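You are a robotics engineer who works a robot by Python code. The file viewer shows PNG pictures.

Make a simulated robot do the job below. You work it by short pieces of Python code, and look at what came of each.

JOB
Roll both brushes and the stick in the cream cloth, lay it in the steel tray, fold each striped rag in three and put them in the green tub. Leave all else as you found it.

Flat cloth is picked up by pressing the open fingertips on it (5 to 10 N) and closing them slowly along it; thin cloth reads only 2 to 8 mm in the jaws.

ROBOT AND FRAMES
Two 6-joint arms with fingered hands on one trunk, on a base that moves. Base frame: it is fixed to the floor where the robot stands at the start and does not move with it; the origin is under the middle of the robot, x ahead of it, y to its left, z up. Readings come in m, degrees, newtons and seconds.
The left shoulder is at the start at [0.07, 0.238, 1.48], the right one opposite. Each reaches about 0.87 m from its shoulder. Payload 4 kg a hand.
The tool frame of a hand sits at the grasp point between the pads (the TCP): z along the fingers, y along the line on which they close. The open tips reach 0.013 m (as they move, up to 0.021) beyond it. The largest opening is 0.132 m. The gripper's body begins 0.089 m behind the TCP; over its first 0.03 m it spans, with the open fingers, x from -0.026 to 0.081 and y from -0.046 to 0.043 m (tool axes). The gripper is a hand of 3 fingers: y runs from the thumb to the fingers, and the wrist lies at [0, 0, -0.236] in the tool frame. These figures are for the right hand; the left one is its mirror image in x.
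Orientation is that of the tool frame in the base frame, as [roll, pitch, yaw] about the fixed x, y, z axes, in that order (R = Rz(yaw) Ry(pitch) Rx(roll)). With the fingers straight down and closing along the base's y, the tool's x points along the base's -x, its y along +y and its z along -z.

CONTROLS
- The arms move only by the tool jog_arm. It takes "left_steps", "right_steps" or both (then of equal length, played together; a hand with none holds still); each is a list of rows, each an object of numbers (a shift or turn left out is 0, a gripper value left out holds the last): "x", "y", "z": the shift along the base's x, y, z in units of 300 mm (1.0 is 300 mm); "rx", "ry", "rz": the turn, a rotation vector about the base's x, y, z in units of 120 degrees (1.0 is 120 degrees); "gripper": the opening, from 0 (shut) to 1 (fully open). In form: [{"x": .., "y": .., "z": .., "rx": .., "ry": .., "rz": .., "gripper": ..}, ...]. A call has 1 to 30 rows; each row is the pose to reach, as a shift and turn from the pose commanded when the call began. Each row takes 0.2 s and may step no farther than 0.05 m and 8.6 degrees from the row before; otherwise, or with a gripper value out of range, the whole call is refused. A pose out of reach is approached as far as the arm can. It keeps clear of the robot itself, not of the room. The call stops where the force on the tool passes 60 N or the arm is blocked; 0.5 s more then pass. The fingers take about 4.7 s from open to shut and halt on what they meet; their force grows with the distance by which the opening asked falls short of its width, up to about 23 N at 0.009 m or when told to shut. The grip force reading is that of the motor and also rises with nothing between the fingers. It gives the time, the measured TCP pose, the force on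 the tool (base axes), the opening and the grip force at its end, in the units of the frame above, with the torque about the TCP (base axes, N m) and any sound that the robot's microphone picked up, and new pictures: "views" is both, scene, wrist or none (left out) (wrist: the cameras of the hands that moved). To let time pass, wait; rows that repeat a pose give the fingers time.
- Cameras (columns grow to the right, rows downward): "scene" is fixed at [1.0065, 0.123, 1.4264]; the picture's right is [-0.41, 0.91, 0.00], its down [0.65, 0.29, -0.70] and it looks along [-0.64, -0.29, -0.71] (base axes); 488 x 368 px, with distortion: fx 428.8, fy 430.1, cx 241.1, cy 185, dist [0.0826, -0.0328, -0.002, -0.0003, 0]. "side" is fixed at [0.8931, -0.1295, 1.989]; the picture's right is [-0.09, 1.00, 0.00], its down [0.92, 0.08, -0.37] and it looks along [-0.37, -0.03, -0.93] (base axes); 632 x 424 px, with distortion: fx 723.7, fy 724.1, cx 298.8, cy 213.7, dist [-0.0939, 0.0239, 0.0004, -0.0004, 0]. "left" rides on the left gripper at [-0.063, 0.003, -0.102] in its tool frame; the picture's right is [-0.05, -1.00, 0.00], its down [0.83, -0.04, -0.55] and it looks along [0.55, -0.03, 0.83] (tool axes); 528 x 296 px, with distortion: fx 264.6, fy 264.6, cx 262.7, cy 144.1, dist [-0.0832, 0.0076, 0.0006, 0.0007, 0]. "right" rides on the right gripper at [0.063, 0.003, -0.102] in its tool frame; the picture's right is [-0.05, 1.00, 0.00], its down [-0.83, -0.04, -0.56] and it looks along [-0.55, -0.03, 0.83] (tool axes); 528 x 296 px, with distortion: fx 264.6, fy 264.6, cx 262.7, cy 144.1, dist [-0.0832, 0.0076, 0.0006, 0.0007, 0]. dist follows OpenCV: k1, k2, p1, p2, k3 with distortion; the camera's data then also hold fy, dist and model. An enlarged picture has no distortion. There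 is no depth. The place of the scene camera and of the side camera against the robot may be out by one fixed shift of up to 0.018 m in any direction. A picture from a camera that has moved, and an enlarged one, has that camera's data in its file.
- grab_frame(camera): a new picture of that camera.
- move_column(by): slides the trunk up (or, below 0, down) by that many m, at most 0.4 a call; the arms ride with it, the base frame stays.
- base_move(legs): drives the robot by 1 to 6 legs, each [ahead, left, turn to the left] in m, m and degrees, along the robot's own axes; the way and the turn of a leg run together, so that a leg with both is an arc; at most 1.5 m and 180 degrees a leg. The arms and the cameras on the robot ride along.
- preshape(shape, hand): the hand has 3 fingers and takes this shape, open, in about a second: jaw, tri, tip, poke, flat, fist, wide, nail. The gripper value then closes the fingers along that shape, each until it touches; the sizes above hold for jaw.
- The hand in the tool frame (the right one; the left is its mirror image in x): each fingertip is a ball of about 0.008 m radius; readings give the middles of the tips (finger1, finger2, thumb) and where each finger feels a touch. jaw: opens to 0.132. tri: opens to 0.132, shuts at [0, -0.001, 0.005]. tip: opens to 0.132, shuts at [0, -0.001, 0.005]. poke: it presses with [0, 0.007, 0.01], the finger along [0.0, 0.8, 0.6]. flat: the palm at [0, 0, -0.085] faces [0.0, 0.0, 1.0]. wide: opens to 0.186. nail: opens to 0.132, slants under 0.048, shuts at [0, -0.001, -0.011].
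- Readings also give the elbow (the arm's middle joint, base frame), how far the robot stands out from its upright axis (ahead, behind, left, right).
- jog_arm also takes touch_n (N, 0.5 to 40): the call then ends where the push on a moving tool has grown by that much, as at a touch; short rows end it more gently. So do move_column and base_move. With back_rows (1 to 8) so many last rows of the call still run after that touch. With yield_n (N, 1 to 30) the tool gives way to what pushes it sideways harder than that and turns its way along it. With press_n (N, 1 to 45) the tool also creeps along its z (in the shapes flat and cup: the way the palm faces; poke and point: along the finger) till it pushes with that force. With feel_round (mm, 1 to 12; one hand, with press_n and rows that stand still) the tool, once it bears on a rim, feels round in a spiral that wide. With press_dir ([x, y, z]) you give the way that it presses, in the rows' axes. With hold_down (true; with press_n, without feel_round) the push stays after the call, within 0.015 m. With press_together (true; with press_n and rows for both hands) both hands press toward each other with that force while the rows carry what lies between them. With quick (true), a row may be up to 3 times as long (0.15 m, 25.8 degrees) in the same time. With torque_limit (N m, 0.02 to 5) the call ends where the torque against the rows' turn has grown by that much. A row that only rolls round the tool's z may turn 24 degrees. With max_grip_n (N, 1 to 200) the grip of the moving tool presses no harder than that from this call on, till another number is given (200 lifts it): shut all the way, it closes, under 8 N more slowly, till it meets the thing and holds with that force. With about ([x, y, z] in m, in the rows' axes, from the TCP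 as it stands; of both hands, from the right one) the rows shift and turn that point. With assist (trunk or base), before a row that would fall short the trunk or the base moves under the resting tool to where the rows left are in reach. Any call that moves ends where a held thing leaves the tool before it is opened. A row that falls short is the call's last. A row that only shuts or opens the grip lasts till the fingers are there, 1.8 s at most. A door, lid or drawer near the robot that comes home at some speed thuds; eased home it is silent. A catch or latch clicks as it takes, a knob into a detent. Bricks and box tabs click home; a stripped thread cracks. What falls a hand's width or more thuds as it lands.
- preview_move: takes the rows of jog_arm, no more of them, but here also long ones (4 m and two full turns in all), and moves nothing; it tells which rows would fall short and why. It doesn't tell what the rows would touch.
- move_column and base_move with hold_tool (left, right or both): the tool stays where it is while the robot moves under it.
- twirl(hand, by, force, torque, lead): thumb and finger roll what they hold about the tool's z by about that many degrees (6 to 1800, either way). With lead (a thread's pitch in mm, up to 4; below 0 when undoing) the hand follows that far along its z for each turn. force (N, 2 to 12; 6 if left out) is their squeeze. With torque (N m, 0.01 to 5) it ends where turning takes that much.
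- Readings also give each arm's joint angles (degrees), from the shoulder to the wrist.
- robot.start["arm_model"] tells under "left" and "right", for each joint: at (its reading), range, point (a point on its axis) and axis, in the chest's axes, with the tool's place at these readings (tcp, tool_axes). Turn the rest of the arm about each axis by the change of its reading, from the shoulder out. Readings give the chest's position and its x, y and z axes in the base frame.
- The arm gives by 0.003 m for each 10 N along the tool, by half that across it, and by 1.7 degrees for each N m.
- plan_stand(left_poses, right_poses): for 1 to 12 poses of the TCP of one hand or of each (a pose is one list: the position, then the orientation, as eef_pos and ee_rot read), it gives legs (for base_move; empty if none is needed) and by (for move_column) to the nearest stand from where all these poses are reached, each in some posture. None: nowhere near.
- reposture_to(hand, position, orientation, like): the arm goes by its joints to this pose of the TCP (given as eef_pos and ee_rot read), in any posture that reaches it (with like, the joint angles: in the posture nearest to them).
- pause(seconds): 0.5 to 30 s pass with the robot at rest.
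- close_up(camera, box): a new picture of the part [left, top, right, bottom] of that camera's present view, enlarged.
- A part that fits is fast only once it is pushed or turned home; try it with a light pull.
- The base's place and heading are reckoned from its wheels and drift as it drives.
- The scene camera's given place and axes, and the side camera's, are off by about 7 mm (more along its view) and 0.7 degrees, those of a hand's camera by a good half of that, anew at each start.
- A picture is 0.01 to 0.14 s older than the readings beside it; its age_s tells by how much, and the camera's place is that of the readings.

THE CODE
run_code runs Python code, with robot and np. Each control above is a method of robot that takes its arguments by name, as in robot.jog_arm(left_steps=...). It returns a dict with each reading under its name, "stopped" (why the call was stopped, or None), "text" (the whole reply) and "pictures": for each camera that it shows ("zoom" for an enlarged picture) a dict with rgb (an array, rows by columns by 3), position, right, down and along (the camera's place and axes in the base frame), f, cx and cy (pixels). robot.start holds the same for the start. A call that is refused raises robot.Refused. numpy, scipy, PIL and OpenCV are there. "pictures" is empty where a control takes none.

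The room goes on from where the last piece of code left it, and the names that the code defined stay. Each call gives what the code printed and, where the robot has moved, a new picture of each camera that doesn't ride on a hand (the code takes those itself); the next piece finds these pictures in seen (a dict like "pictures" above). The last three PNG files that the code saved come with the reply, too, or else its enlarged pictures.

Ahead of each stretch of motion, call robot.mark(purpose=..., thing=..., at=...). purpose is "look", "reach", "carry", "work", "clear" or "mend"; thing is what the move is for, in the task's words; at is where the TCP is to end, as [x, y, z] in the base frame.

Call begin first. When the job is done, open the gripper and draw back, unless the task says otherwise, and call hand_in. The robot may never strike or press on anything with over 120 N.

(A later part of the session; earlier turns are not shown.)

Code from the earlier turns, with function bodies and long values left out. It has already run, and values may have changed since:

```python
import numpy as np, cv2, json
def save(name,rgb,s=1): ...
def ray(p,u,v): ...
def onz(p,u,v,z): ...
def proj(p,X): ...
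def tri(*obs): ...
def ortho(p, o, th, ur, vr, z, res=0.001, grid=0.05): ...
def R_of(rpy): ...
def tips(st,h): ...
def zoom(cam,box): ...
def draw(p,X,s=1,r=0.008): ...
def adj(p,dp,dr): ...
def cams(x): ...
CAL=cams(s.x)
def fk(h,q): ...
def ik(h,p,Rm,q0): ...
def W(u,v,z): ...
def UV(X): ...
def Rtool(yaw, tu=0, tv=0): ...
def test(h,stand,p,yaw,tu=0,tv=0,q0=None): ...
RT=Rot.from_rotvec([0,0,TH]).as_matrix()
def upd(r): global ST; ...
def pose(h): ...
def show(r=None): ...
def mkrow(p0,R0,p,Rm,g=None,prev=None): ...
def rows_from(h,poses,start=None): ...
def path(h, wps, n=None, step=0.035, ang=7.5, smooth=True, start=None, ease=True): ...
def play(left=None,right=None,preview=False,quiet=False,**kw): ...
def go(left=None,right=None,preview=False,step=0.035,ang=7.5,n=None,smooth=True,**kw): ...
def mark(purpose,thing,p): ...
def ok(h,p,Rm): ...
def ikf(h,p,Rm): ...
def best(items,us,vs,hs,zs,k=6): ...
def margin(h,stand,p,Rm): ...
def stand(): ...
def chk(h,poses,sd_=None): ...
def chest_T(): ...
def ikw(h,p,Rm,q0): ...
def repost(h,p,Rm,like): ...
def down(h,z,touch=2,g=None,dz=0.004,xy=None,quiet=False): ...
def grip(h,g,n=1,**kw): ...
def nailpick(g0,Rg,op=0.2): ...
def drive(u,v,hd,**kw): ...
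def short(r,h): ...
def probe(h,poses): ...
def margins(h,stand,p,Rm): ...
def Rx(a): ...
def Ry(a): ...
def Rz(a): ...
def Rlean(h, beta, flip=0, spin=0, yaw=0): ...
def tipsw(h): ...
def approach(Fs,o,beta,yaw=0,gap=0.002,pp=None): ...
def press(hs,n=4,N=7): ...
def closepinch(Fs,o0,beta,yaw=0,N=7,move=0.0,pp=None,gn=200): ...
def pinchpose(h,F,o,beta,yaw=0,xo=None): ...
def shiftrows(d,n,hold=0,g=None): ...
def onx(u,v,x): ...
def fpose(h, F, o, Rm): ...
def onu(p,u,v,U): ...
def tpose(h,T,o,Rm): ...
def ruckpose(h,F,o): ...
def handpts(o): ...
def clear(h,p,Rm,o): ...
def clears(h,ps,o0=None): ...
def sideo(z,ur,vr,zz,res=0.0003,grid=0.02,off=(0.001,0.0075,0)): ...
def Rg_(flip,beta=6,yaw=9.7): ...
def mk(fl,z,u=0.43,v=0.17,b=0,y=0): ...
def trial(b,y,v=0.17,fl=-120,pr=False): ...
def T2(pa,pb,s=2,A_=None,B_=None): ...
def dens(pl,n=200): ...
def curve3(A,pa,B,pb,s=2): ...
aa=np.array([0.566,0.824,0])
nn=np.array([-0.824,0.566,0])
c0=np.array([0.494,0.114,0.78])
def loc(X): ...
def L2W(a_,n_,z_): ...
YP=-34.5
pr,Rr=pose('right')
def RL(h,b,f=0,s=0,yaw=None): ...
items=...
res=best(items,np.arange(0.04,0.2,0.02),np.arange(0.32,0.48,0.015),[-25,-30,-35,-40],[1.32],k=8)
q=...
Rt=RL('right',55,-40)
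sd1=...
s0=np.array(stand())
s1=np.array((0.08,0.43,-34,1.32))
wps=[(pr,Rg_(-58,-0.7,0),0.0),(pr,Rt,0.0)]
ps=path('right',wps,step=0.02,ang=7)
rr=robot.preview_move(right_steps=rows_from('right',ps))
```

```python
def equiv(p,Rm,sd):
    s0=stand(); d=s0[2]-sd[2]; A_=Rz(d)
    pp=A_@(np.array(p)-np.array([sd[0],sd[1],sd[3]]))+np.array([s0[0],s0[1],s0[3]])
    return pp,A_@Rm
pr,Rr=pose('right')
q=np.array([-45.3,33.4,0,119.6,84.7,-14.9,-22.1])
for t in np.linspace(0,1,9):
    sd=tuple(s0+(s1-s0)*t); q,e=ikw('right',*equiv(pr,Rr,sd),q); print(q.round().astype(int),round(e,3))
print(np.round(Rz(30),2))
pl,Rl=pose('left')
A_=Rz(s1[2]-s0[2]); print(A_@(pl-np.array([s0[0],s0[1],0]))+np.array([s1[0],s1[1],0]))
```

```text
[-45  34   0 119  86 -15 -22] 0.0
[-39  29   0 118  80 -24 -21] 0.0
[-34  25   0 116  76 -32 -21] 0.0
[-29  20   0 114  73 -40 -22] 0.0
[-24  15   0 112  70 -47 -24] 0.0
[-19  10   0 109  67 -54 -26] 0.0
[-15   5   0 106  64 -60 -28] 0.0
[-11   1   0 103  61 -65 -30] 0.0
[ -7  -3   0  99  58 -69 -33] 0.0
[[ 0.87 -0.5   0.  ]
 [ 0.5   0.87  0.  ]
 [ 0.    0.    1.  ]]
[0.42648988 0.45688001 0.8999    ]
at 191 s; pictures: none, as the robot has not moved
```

```python
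mark('reach','cream cloth hem',pr)
drive(0.08,0.43,-34,hold_tool='right')
print(stand(),pose('right')[0],pose('left')[0])
za=zoom('scene',[200,140,380,276]); zb=zoom('side',[250,165,500,340])
save('s1.png',za['rgb'],2); save('s2.png',zb['rgb'],2)
c=robot.grab_frame(camera='left'); save('s3.png',c['pictures']['left']['rgb'],2)
```

```text
left uvz [0.4403 0.4546 0.8996] z [-0.04 -0.48 -0.88] y [ 0.8  -0.54  0.26] open 0.1318 gf 0.0 F [ 1.6 -0.3  1.3] q [-43.2, 54.9, 0.0, 140.6, 48.9, -57.0, 32.3]
right uvz [0.4498 0.15   0.8771] z [ 0.77  0.46 -0.44] y [ 0.63 -0.43  0.64] open 0.0 gf 12.2 F [-1.8 -0.4  0.7] q [-9.8, -3.0, 0.0, 102.0, 58.0, -69.3, -32.5]
t 195.8 stopped None chest [0.094 0.428 1.32 ] base [0.2557, 0.3531, -57.5]
(np.float64(0.09370986451821446), np.float64(0.4277437565786062), -34.0, np.float64(1.3204)) [0.44979518 0.14999607 0.8771    ] [0.44026199 0.4545548  0.8996    ]
at 196 s; pictures: scene, side, s1.png, s2.png, s3.png
```

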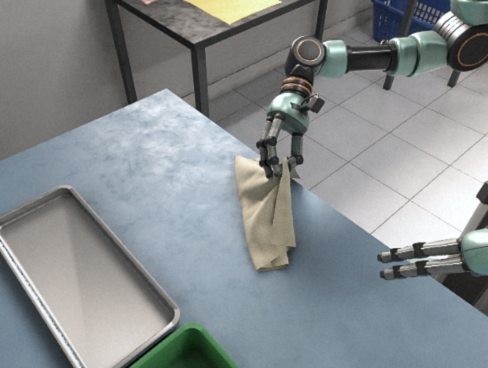

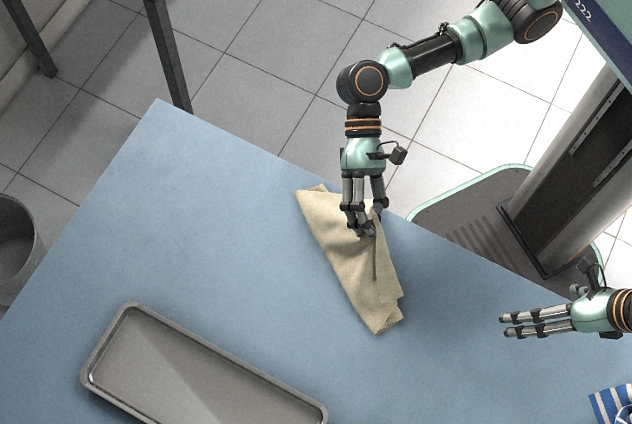

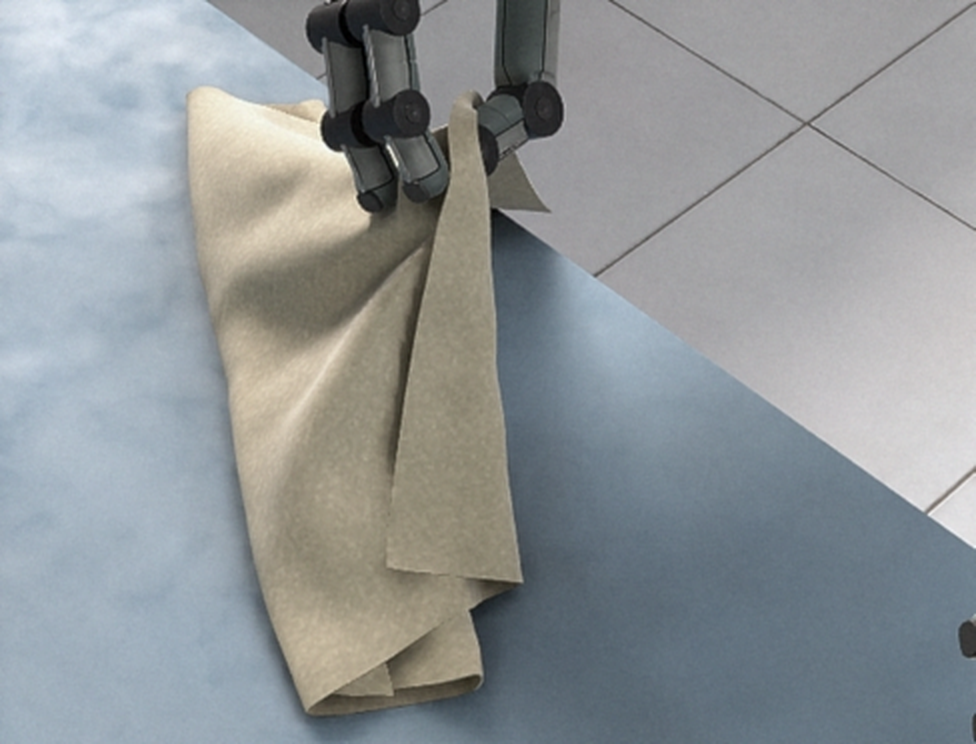

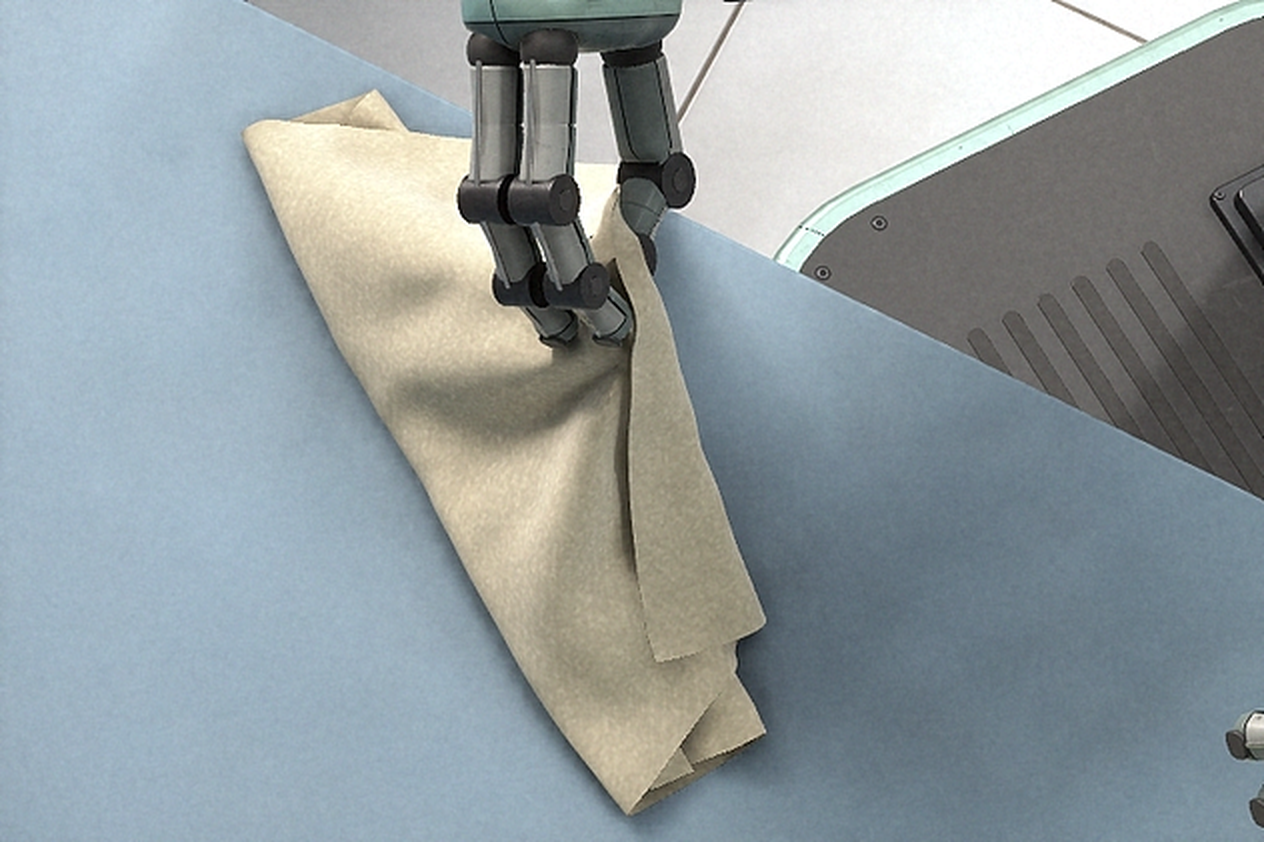

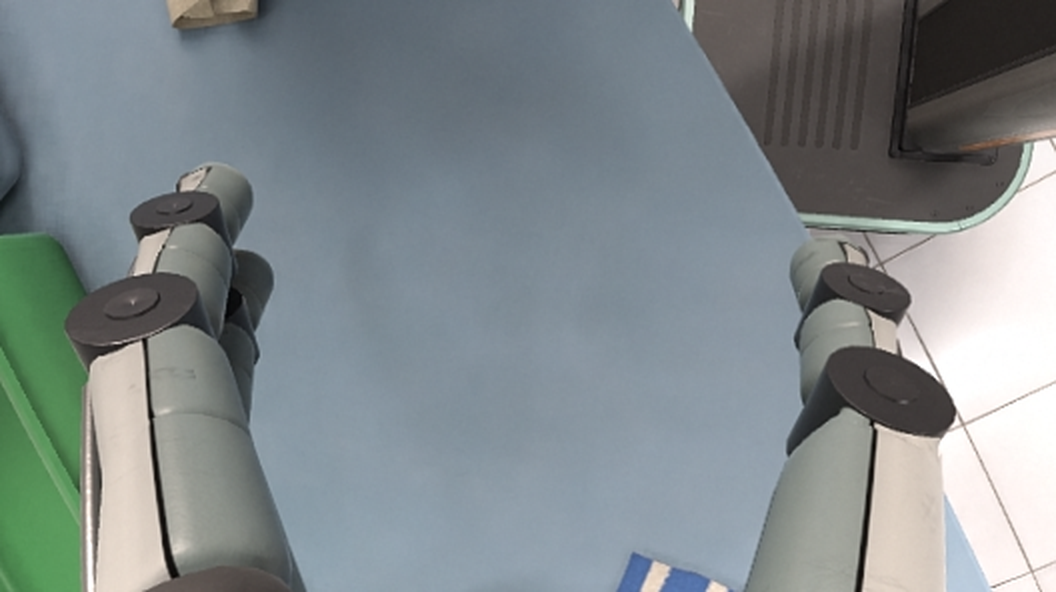

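```python
np.set_printoptions(suppress=True,linewidth=200)
A=adj(za,*CAL['scene']); B=adj(zb,*CAL['side'])
E=curve3(A,[(445,190),(432,245),(421,300),(412,350),(404,400),(397,460),(391,520),(387,568)],B,[(620,260),(631,310),(631,380),(629,450),(632,520),(637,580),(647,625),(656,661)])
print(loc(E),E[:,3].max())
print(loc(UV(tri((A,522/2,581/2),(B,765/2,622/2))[0])))
print(loc(tipsw('right')))
z1=zoom('scene',[250,165,320,255]); z2=zoom('side',[335,215,415,310])
A1=adj(z1,*CAL['scene']); B1=adj(z2,*CAL['side'])
import cv2
from scipy import ndimage as ndi
def projv(p,X):
    d=X-np.array(p['position']); zc=d@np.array(p['along'])
    return p['cx']+p['f']*(d@np.array(p['right']))/zc, p['cy']+p['f']*(d@np.array(p['down']))/zc
def hp(p,s1=1.2,s2=7):
    g=p['rgb'].astype(float).mean(2); return ndi.gaussian_filter(g,s1)/ndi.gaussian_filter(g,s2)-1
GA,GB=hp(A1),hp(B1)
def surf(a_,n_,zs=np.arange(0.0,0.10,0.001),rad=0.008):
    g=np.linspace(-rad,rad,21); da,dn=[x.ravel() for x in np.meshgrid(g,g)]
    bst=(-1,)
    for sa in (-1.2,-0.8,-0.4,0):
        for sn in (-0.5,0,0.5,1.0):
            P=c0+np.outer(a_+da,aa)+np.outer(n_+dn,nn); P[:,2]+=sa*da+sn*dn
            PP=(P[None]+np.c_[0*zs,0*zs,zs][:,None,:]).reshape(-1,3)@RT.T
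            x,y=projv(A1,PP); i1=ndi.map_coordinates(GA,[y,x],order=1).reshape(len(zs),-1)
            x,y=projv(B1,PP); i2=ndi.map_coordinates(GB,[y,x],order=1).reshape(len(zs),-1)
            i1-=i1.mean(1,keepdims=True); i2-=i2.mean(1,keepdims=True)
            c=(i1*i2).sum(1)/np.sqrt((i1**2).sum(1)*(i2**2).sum(1)+1e-12); k=c.argmax()
            if c[k]>bst[0]: bst=(c[k],zs[k],sa,sn)
    return bst
for a_ in (0.03,0.045,0.06,0.075,0.09,0.105):
    print(a_,[ '%d(%.2f)'%(o[1]*1000,o[0]) for o in (surf(a_,n_) for n_ in (0.01,0.02,0.03,0.04,0.05,0.06))])
save('s1.png',z1['rgb'],2); save('s2.png',z2['rgb'],2)
```

```text
[[0.0105 0.0619 0.1001]
 [0.0242 0.0555 0.0888]
 [0.0343 0.0509 0.0738]
 [0.0448 0.0465 0.0614]
 [0.0558 0.0424 0.0495]
 [0.0685 0.0384 0.0344]
 [0.086  0.0336 0.0253]
 [0.1002 0.0303 0.0188]] 0.0004
[[0.1033 0.0751 0.0075]]
[[0.0142 0.0609 0.1043]
 [0.0014 0.0474 0.0884]
 [0.0066 0.0632 0.0906]]
0.03 ['80(0.49)', '84(0.80)', '55(0.70)', '63(0.77)', '76(0.93)', '82(0.94)']
0.045 ['37(0.52)', '51(0.72)', '56(0.74)', '55(0.97)', '61(0.97)', '54(0.77)']
0.06 ['41(0.49)', '43(0.62)', '42(0.94)', '45(0.96)', '41(0.95)', '71(0.74)']
0.075 ['32(0.69)', '32(0.59)', '34(0.93)', '32(0.96)', '32(0.56)', '59(0.75)']
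0.09 ['23(0.65)', '24(0.66)', '25(0.70)', '23(0.72)', '24(0.66)', '50(0.86)']
0.105 ['56(0.45)', '16(0.56)', '15(0.84)', '18(0.92)', '14(0.76)', '16(0.54)']
at 196 s; pictures: s1.png, s2.png
```

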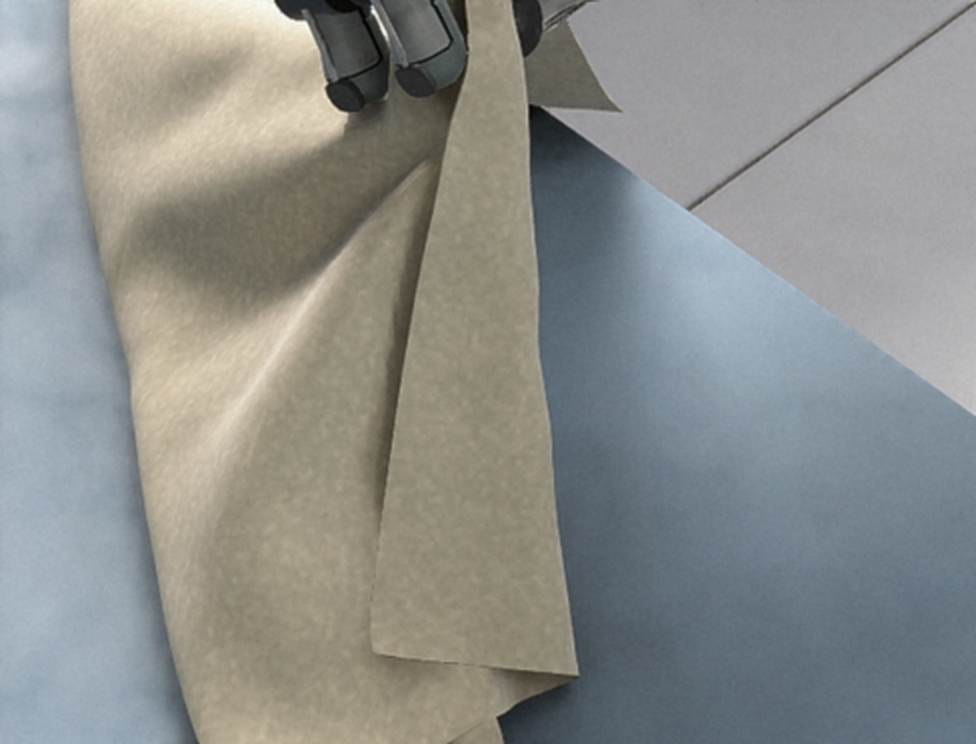

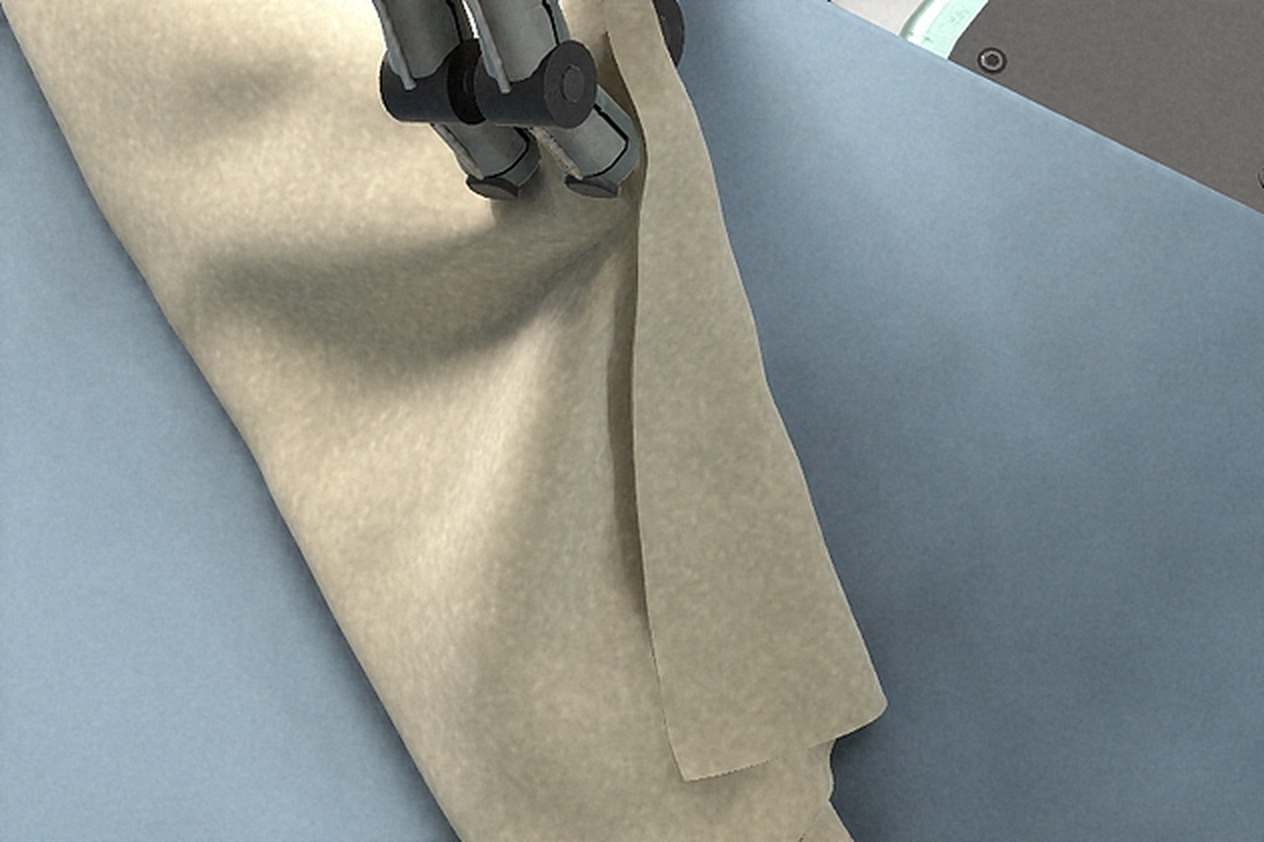

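```python
def mpose(M,o,Rm): return (np.array(M)-Rm@np.array([0,o/2+0.008,0.005]),Rm,o/0.132)
def hw(h,p,Rm,o):
    H=handpts(o); P=H[:,:3].copy()
    cam=np.array([[0.063,0.003,-0.102,0.018],[0.075,0,-0.115,0.02],[-0.035,0,-0.11,0.018]])
    P=np.vstack([P,cam[:,:3]]); rad=np.r_[H[:,3],cam[:,3]]
    if h=='left': P[:,0]*=-1
    return P@Rm.T+p,rad
def gap2(L,R_):
    a_,ra=hw('left',L[0],L[1],L[2]*0.132); b_,rb=hw('right',R_[0],R_[1],R_[2]*0.132)
    return (np.linalg.norm(a_[:,None]-b_[None],axis=2)-ra[:,None]-rb[None]).min()
Rk=RL('left',48,14); o=0.05
pr,Rr=pose('right')
w1=mpose(L2W(0.13,0.04,0.11),0.06,Rk); w2=mpose(L2W(0.060,0.026,0.072),o,Rk)
later=[mpose(L2W(*x),o,Rk) for x in [(0.042,0.028,0.054),(0.044,0.062,0.052),(0.075,0.085,0.04),(0.11,0.11,0.035)]]
ps=path('left',[w1,w2],n=17)
print(chk('left',ps),chk('left',later),[round(gap2(P,(pr,Rr,0)),3) for P in ps[-3:]+later],clears('left',later,o))
rr=robot.preview_move(left_steps=rows_from('left',ps+later)); print(rr['text'][:200])
if 'every row' in rr['text']:
    mark('reach','cream cloth hem',later[0][0])
    r=play(left=ps,views='wrist')
    print(loc(tipsw('left')))
    save('s3.png',r['pictures']['left']['rgb'],2)
    z1=zoom('scene',[240,155,350,255]); z2=zoom('side',[325,200,445,310])
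    save('s1.png',z1['rgb'],2); save('s2.png',z2['rgb'],2)
```

```text
(0.001, 'ring', 0) (0.008, 'abd', 1) [np.float64(0.046), np.float64(0.039), np.float64(0.036), np.float64(0.028), np.float64(0.02), np.float64(0.054), np.float64(0.094)] [36, 34, 22, 17]
every row is in reach
left fingertips at the last pose, as now bent (base frame): [[0.547, 0.02, 0.814], [0.559, 0.032, 0.797], [0.477, 0.149, 0.842]]
left uvz [0.4814 0.1992 0.8635] z [-0.55 -0.52 -0.65] y [ 0.8  -0.55 -0.24] open 0.0499 gf 0.1 F [ 2.  -0.2  2.3] q [13.2, -5.1, 0.0, 82.6, 44.6, -102.9, 14.9]
right uvz [0.4496 0.1495 0.877 ] z [ 0.77  0.46 -0.44] y [ 0.63 -0.44  0.64] open 0.0 gf 12.3 F [-1.6 -0.6  0.9] q [-10.0, -3.0, 0.0, 102.2, 58.0, -69.2, -32.5]
t 200.1 stopped None chest [0.094 0.426 1.32 ] base [0.2557, 0.3531, -57.5]
  | left joints allow a turn about the tool's z of: [180.0, -150.0]
[[0.0512 0.0256 0.0811]
 [0.0672 0.031  0.0641]
 [0.0604 0.092  0.0889]]
at 200 s; pictures: scene, side, s3.png, s1.png, s2.png
```

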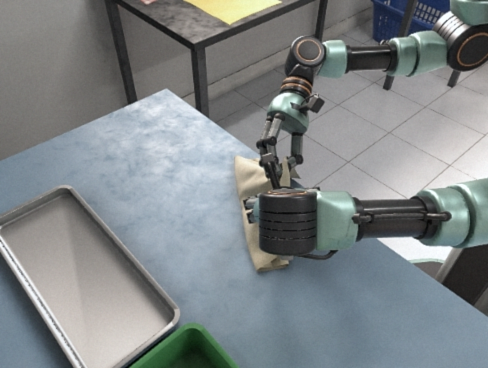

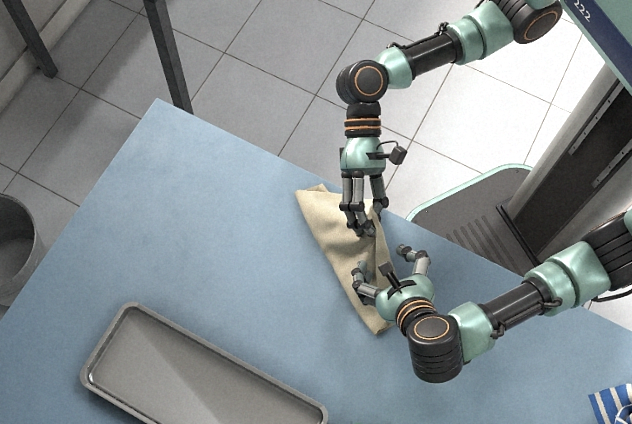

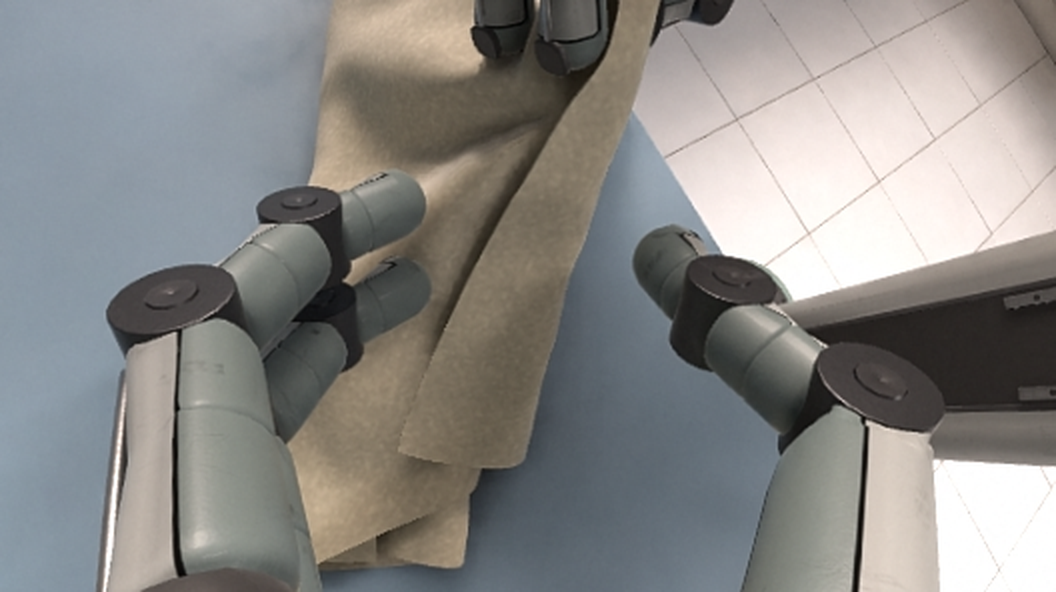

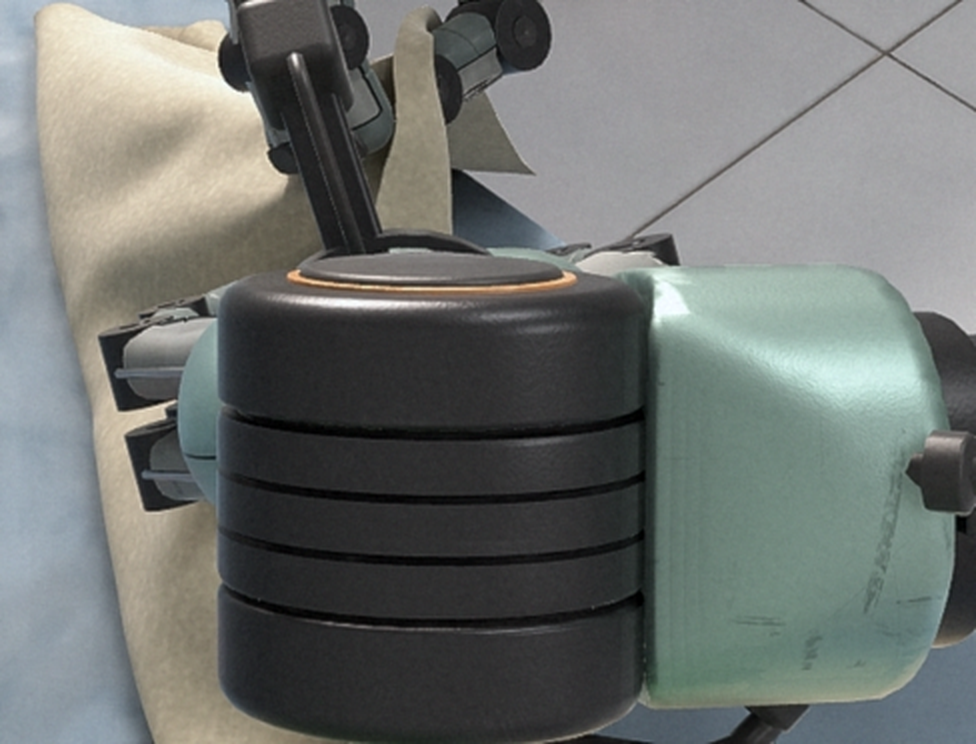

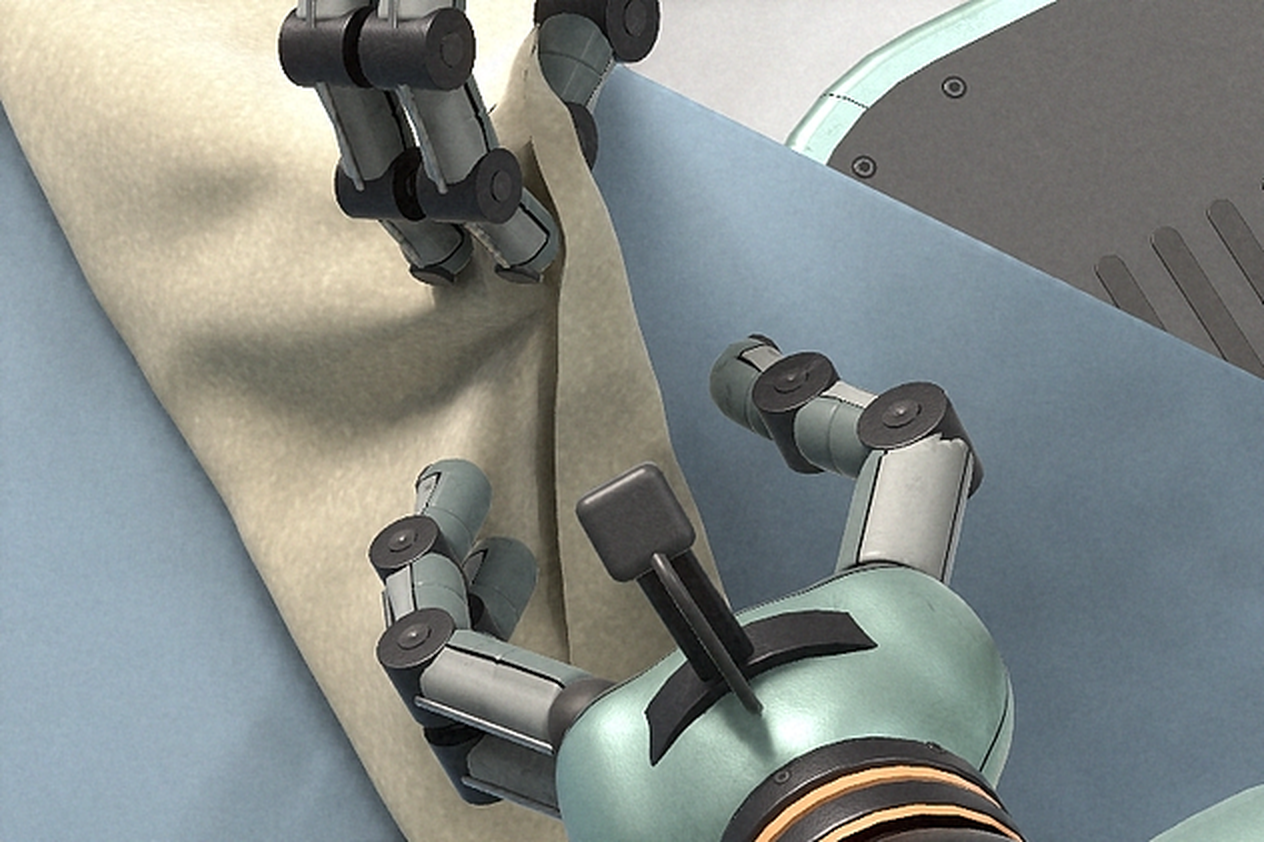

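```python
mark('work','cream cloth hem',later[1][0])
ps=path('left',[mpose(L2W(0.042,0.027,0.054),o,Rk),mpose(L2W(0.042,0.038,0.052),o,Rk),mpose(L2W(0.044,0.054,0.052),o,Rk)],n=8)
r=play(left=ps,views='wrist',quiet=True)
print(loc(tipsw('left')),r['stopped'])
save('s3.png',r['pictures']['left']['rgb'],2)
z2=zoom('side',[325,200,445,310]); save('s2.png',z2['rgb'],2)
c=robot.grab_frame(camera='right'); save('s1.png',c['pictures']['right']['rgb'],2)
```

```text
[[0.0359 0.0524 0.0612]
 [0.052  0.0578 0.0442]
 [0.045  0.1188 0.069 ]] None
at 202 s; pictures: scene, side, s3.png, s2.png, s1.png
```

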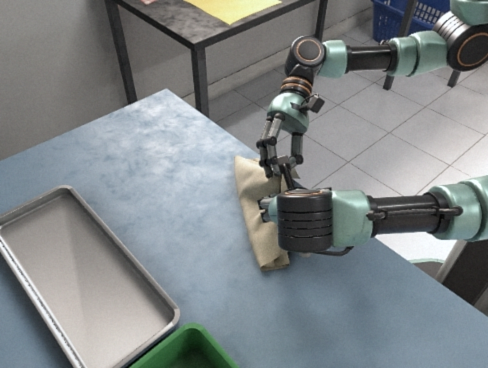

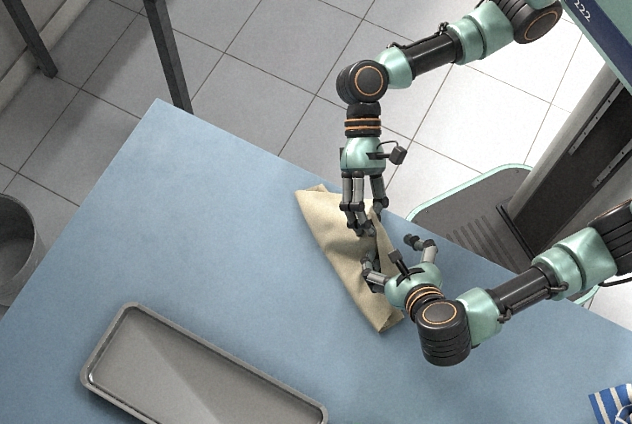

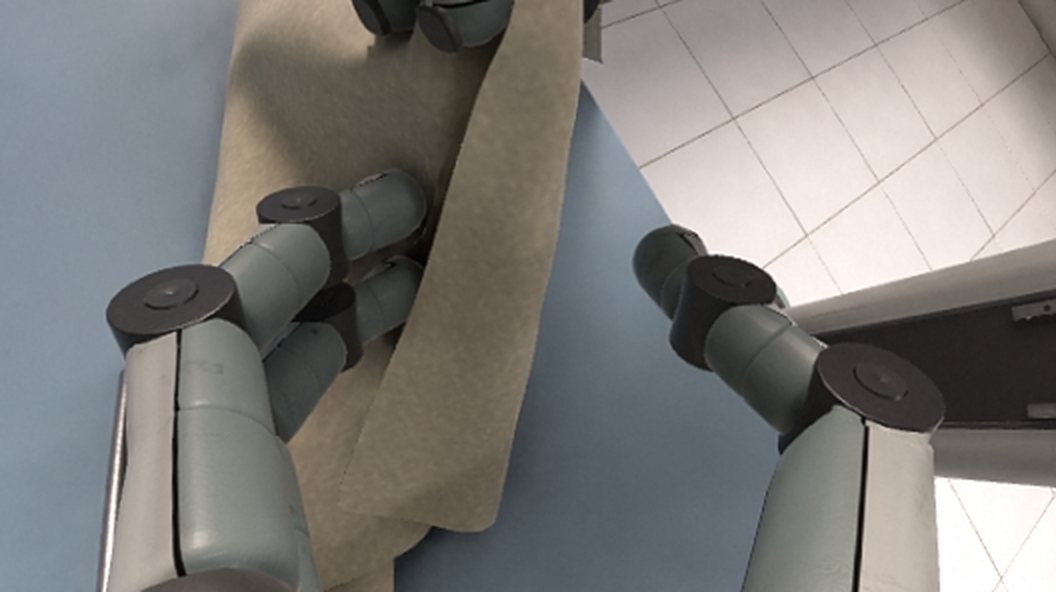

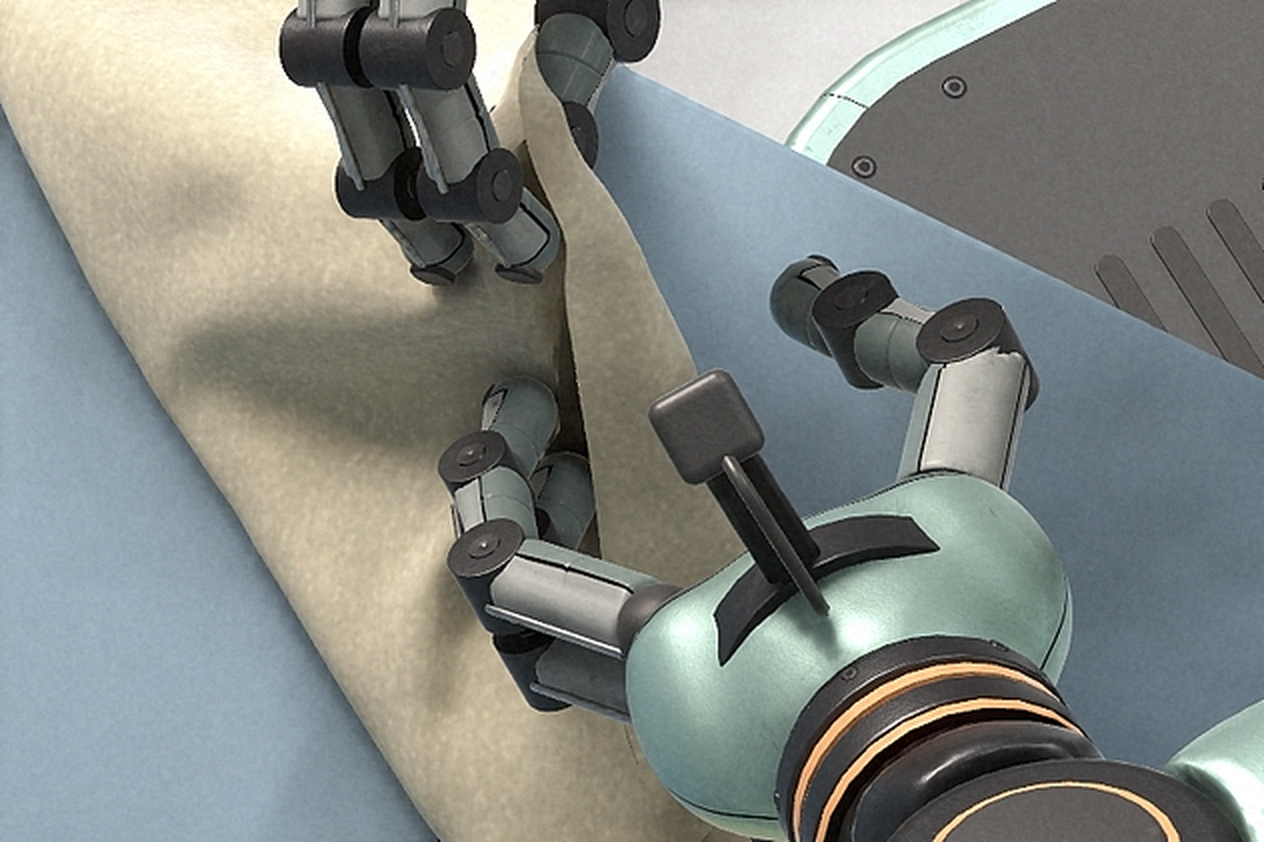

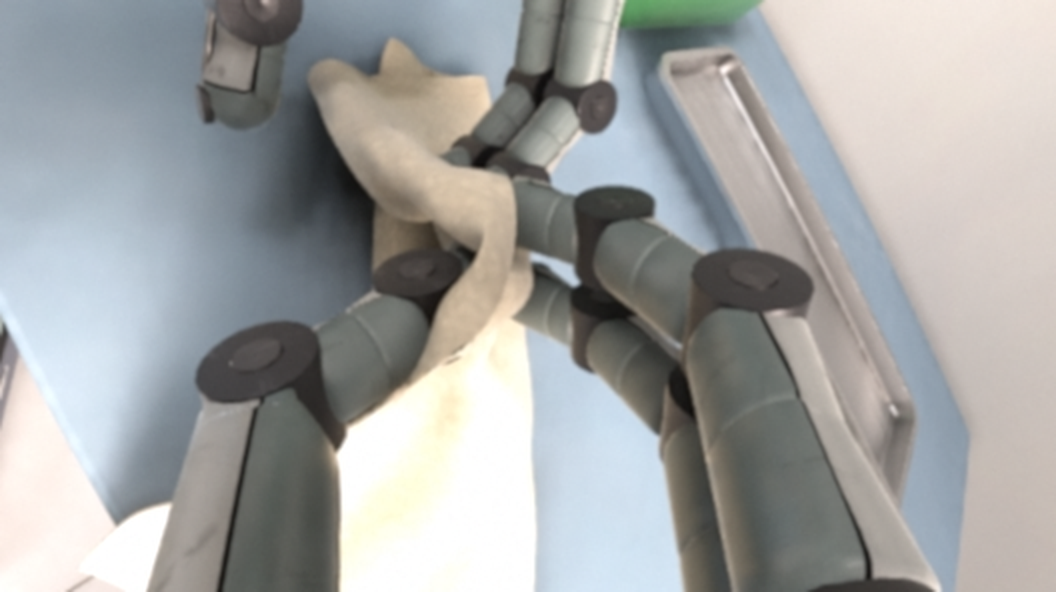

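```python
ps=path('left',[mpose(L2W(0.048,0.068,0.047),o,Rk),mpose(L2W(0.058,0.082,0.041),o,Rk)],n=6)
r=play(left=ps,views='wrist',quiet=True)
print(loc(tipsw('left')),r['stopped'])
save('s3.png',r['pictures']['left']['rgb'],2)
z2=zoom('side',[325,200,445,310]); save('s2.png',z2['rgb'],2)
c=robot.grab_frame(camera='right'); save('s1.png',c['pictures']['right']['rgb'],2)
```

```text
[[0.0499 0.0797 0.0501]
 [0.0663 0.0832 0.0325]
 [0.0591 0.1461 0.058 ]] None
at 204 s; pictures: scene, side, s3.png, s2.png, s1.png
```

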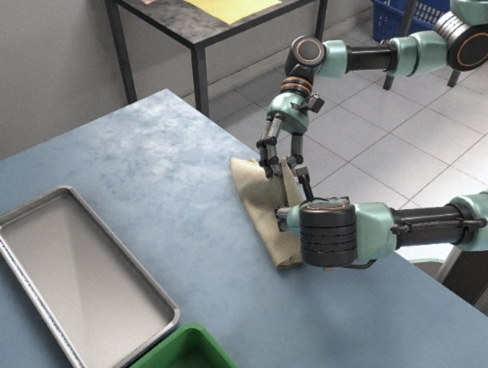

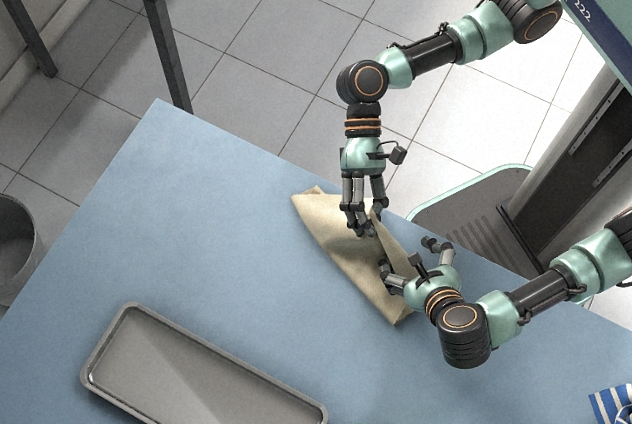

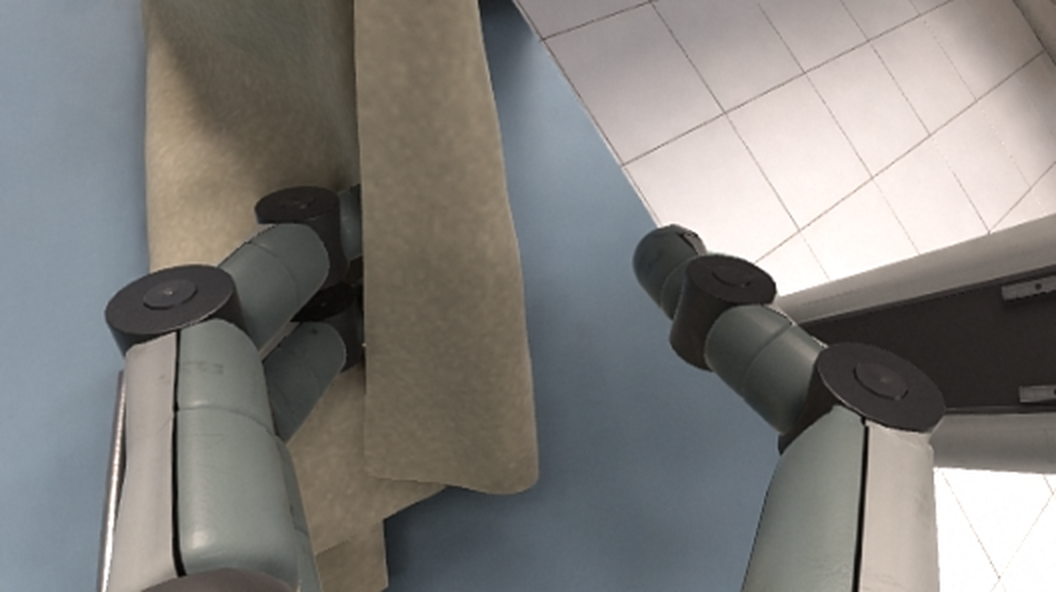

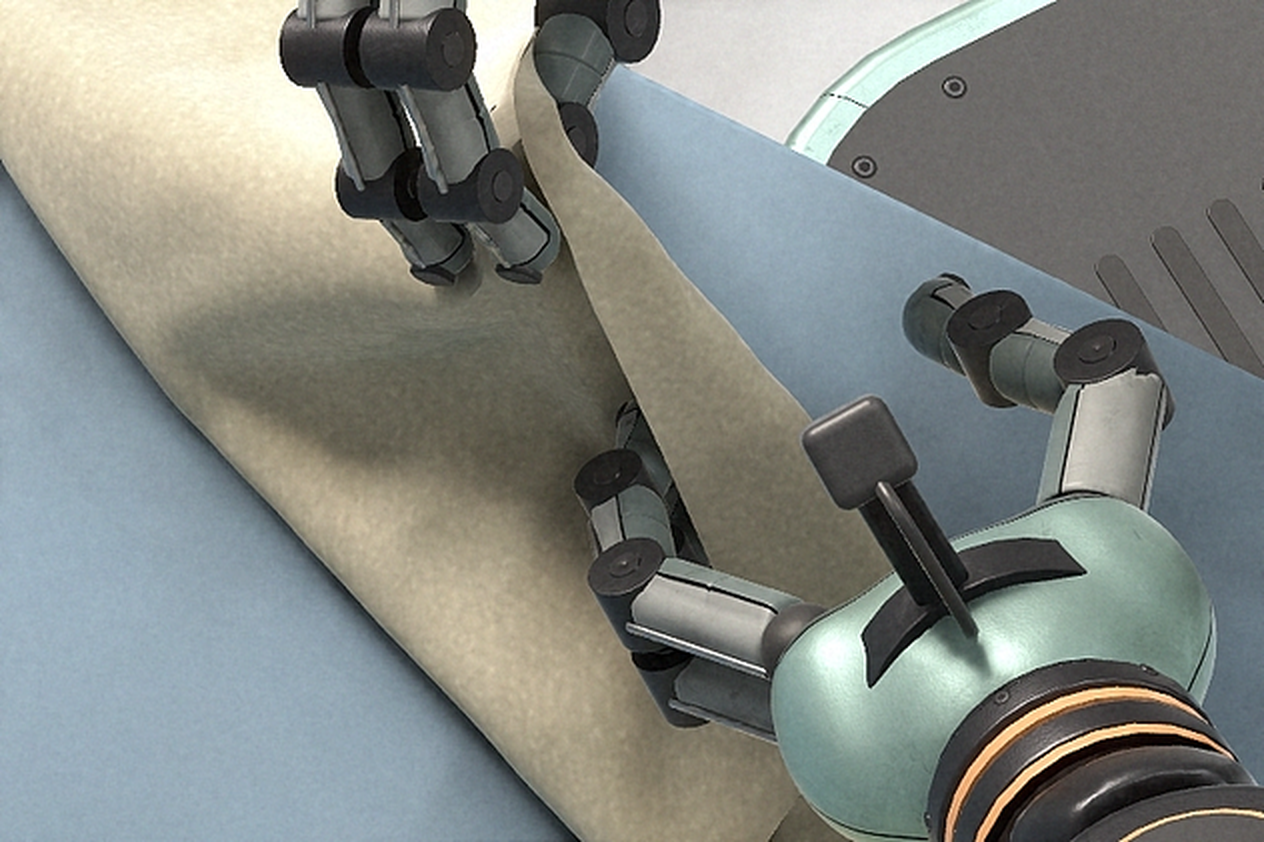

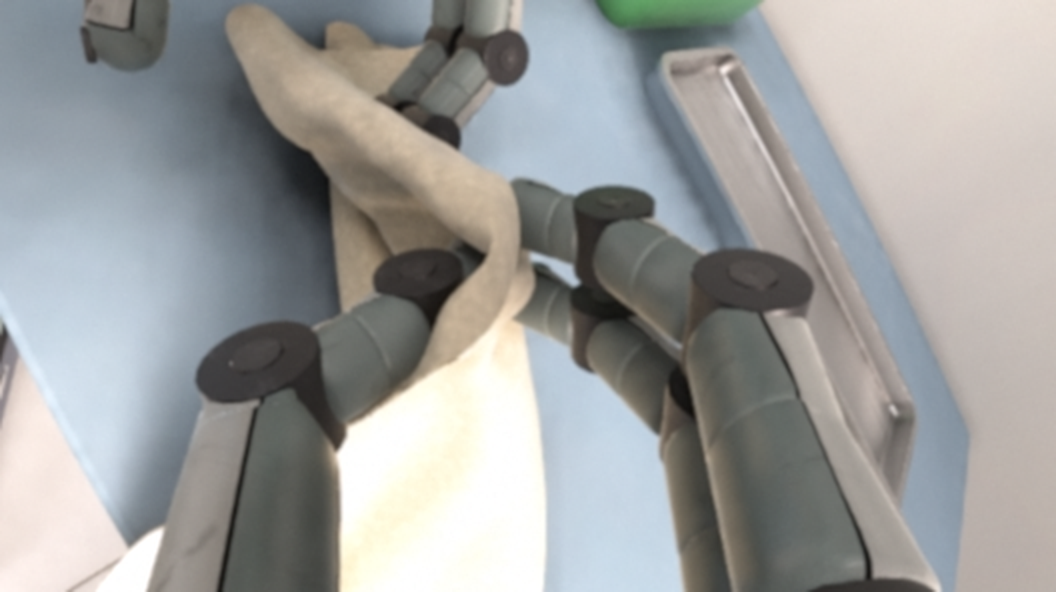

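```python
wps=[mpose(L2W(0.066,0.086,0.054),o,RL('left',48,4)),mpose(L2W(0.082,0.104,0.058),o,RL('left',46,-12)),mpose(L2W(0.098,0.128,0.052),o,RL('left',44,-25))]
ps=path('left',wps,n=11)
print(chk('left',ps),clears('left',ps,o))
r=play(left=ps,views='wrist',quiet=True)
print(loc(tipsw('left')),r['stopped'])
save('s3.png',r['pictures']['left']['rgb'],2)
z2=zoom('side',[290,180,490,330]); save('s2.png',z2['rgb'],2)
c=robot.grab_frame(camera='right'); save('s1.png',c['pictures']['right']['rgb'],2)
```

```text
(0.023, 'abd', 0) [26, 30, 35, 36, 38, 38, 34, 29, 23, 17, 14]
[[0.0898 0.1317 0.0591]
 [0.1076 0.1239 0.0445]
 [0.0994 0.1885 0.024 ]] None
at 207 s; pictures: scene, side, s3.png, s2.png, s1.png
```

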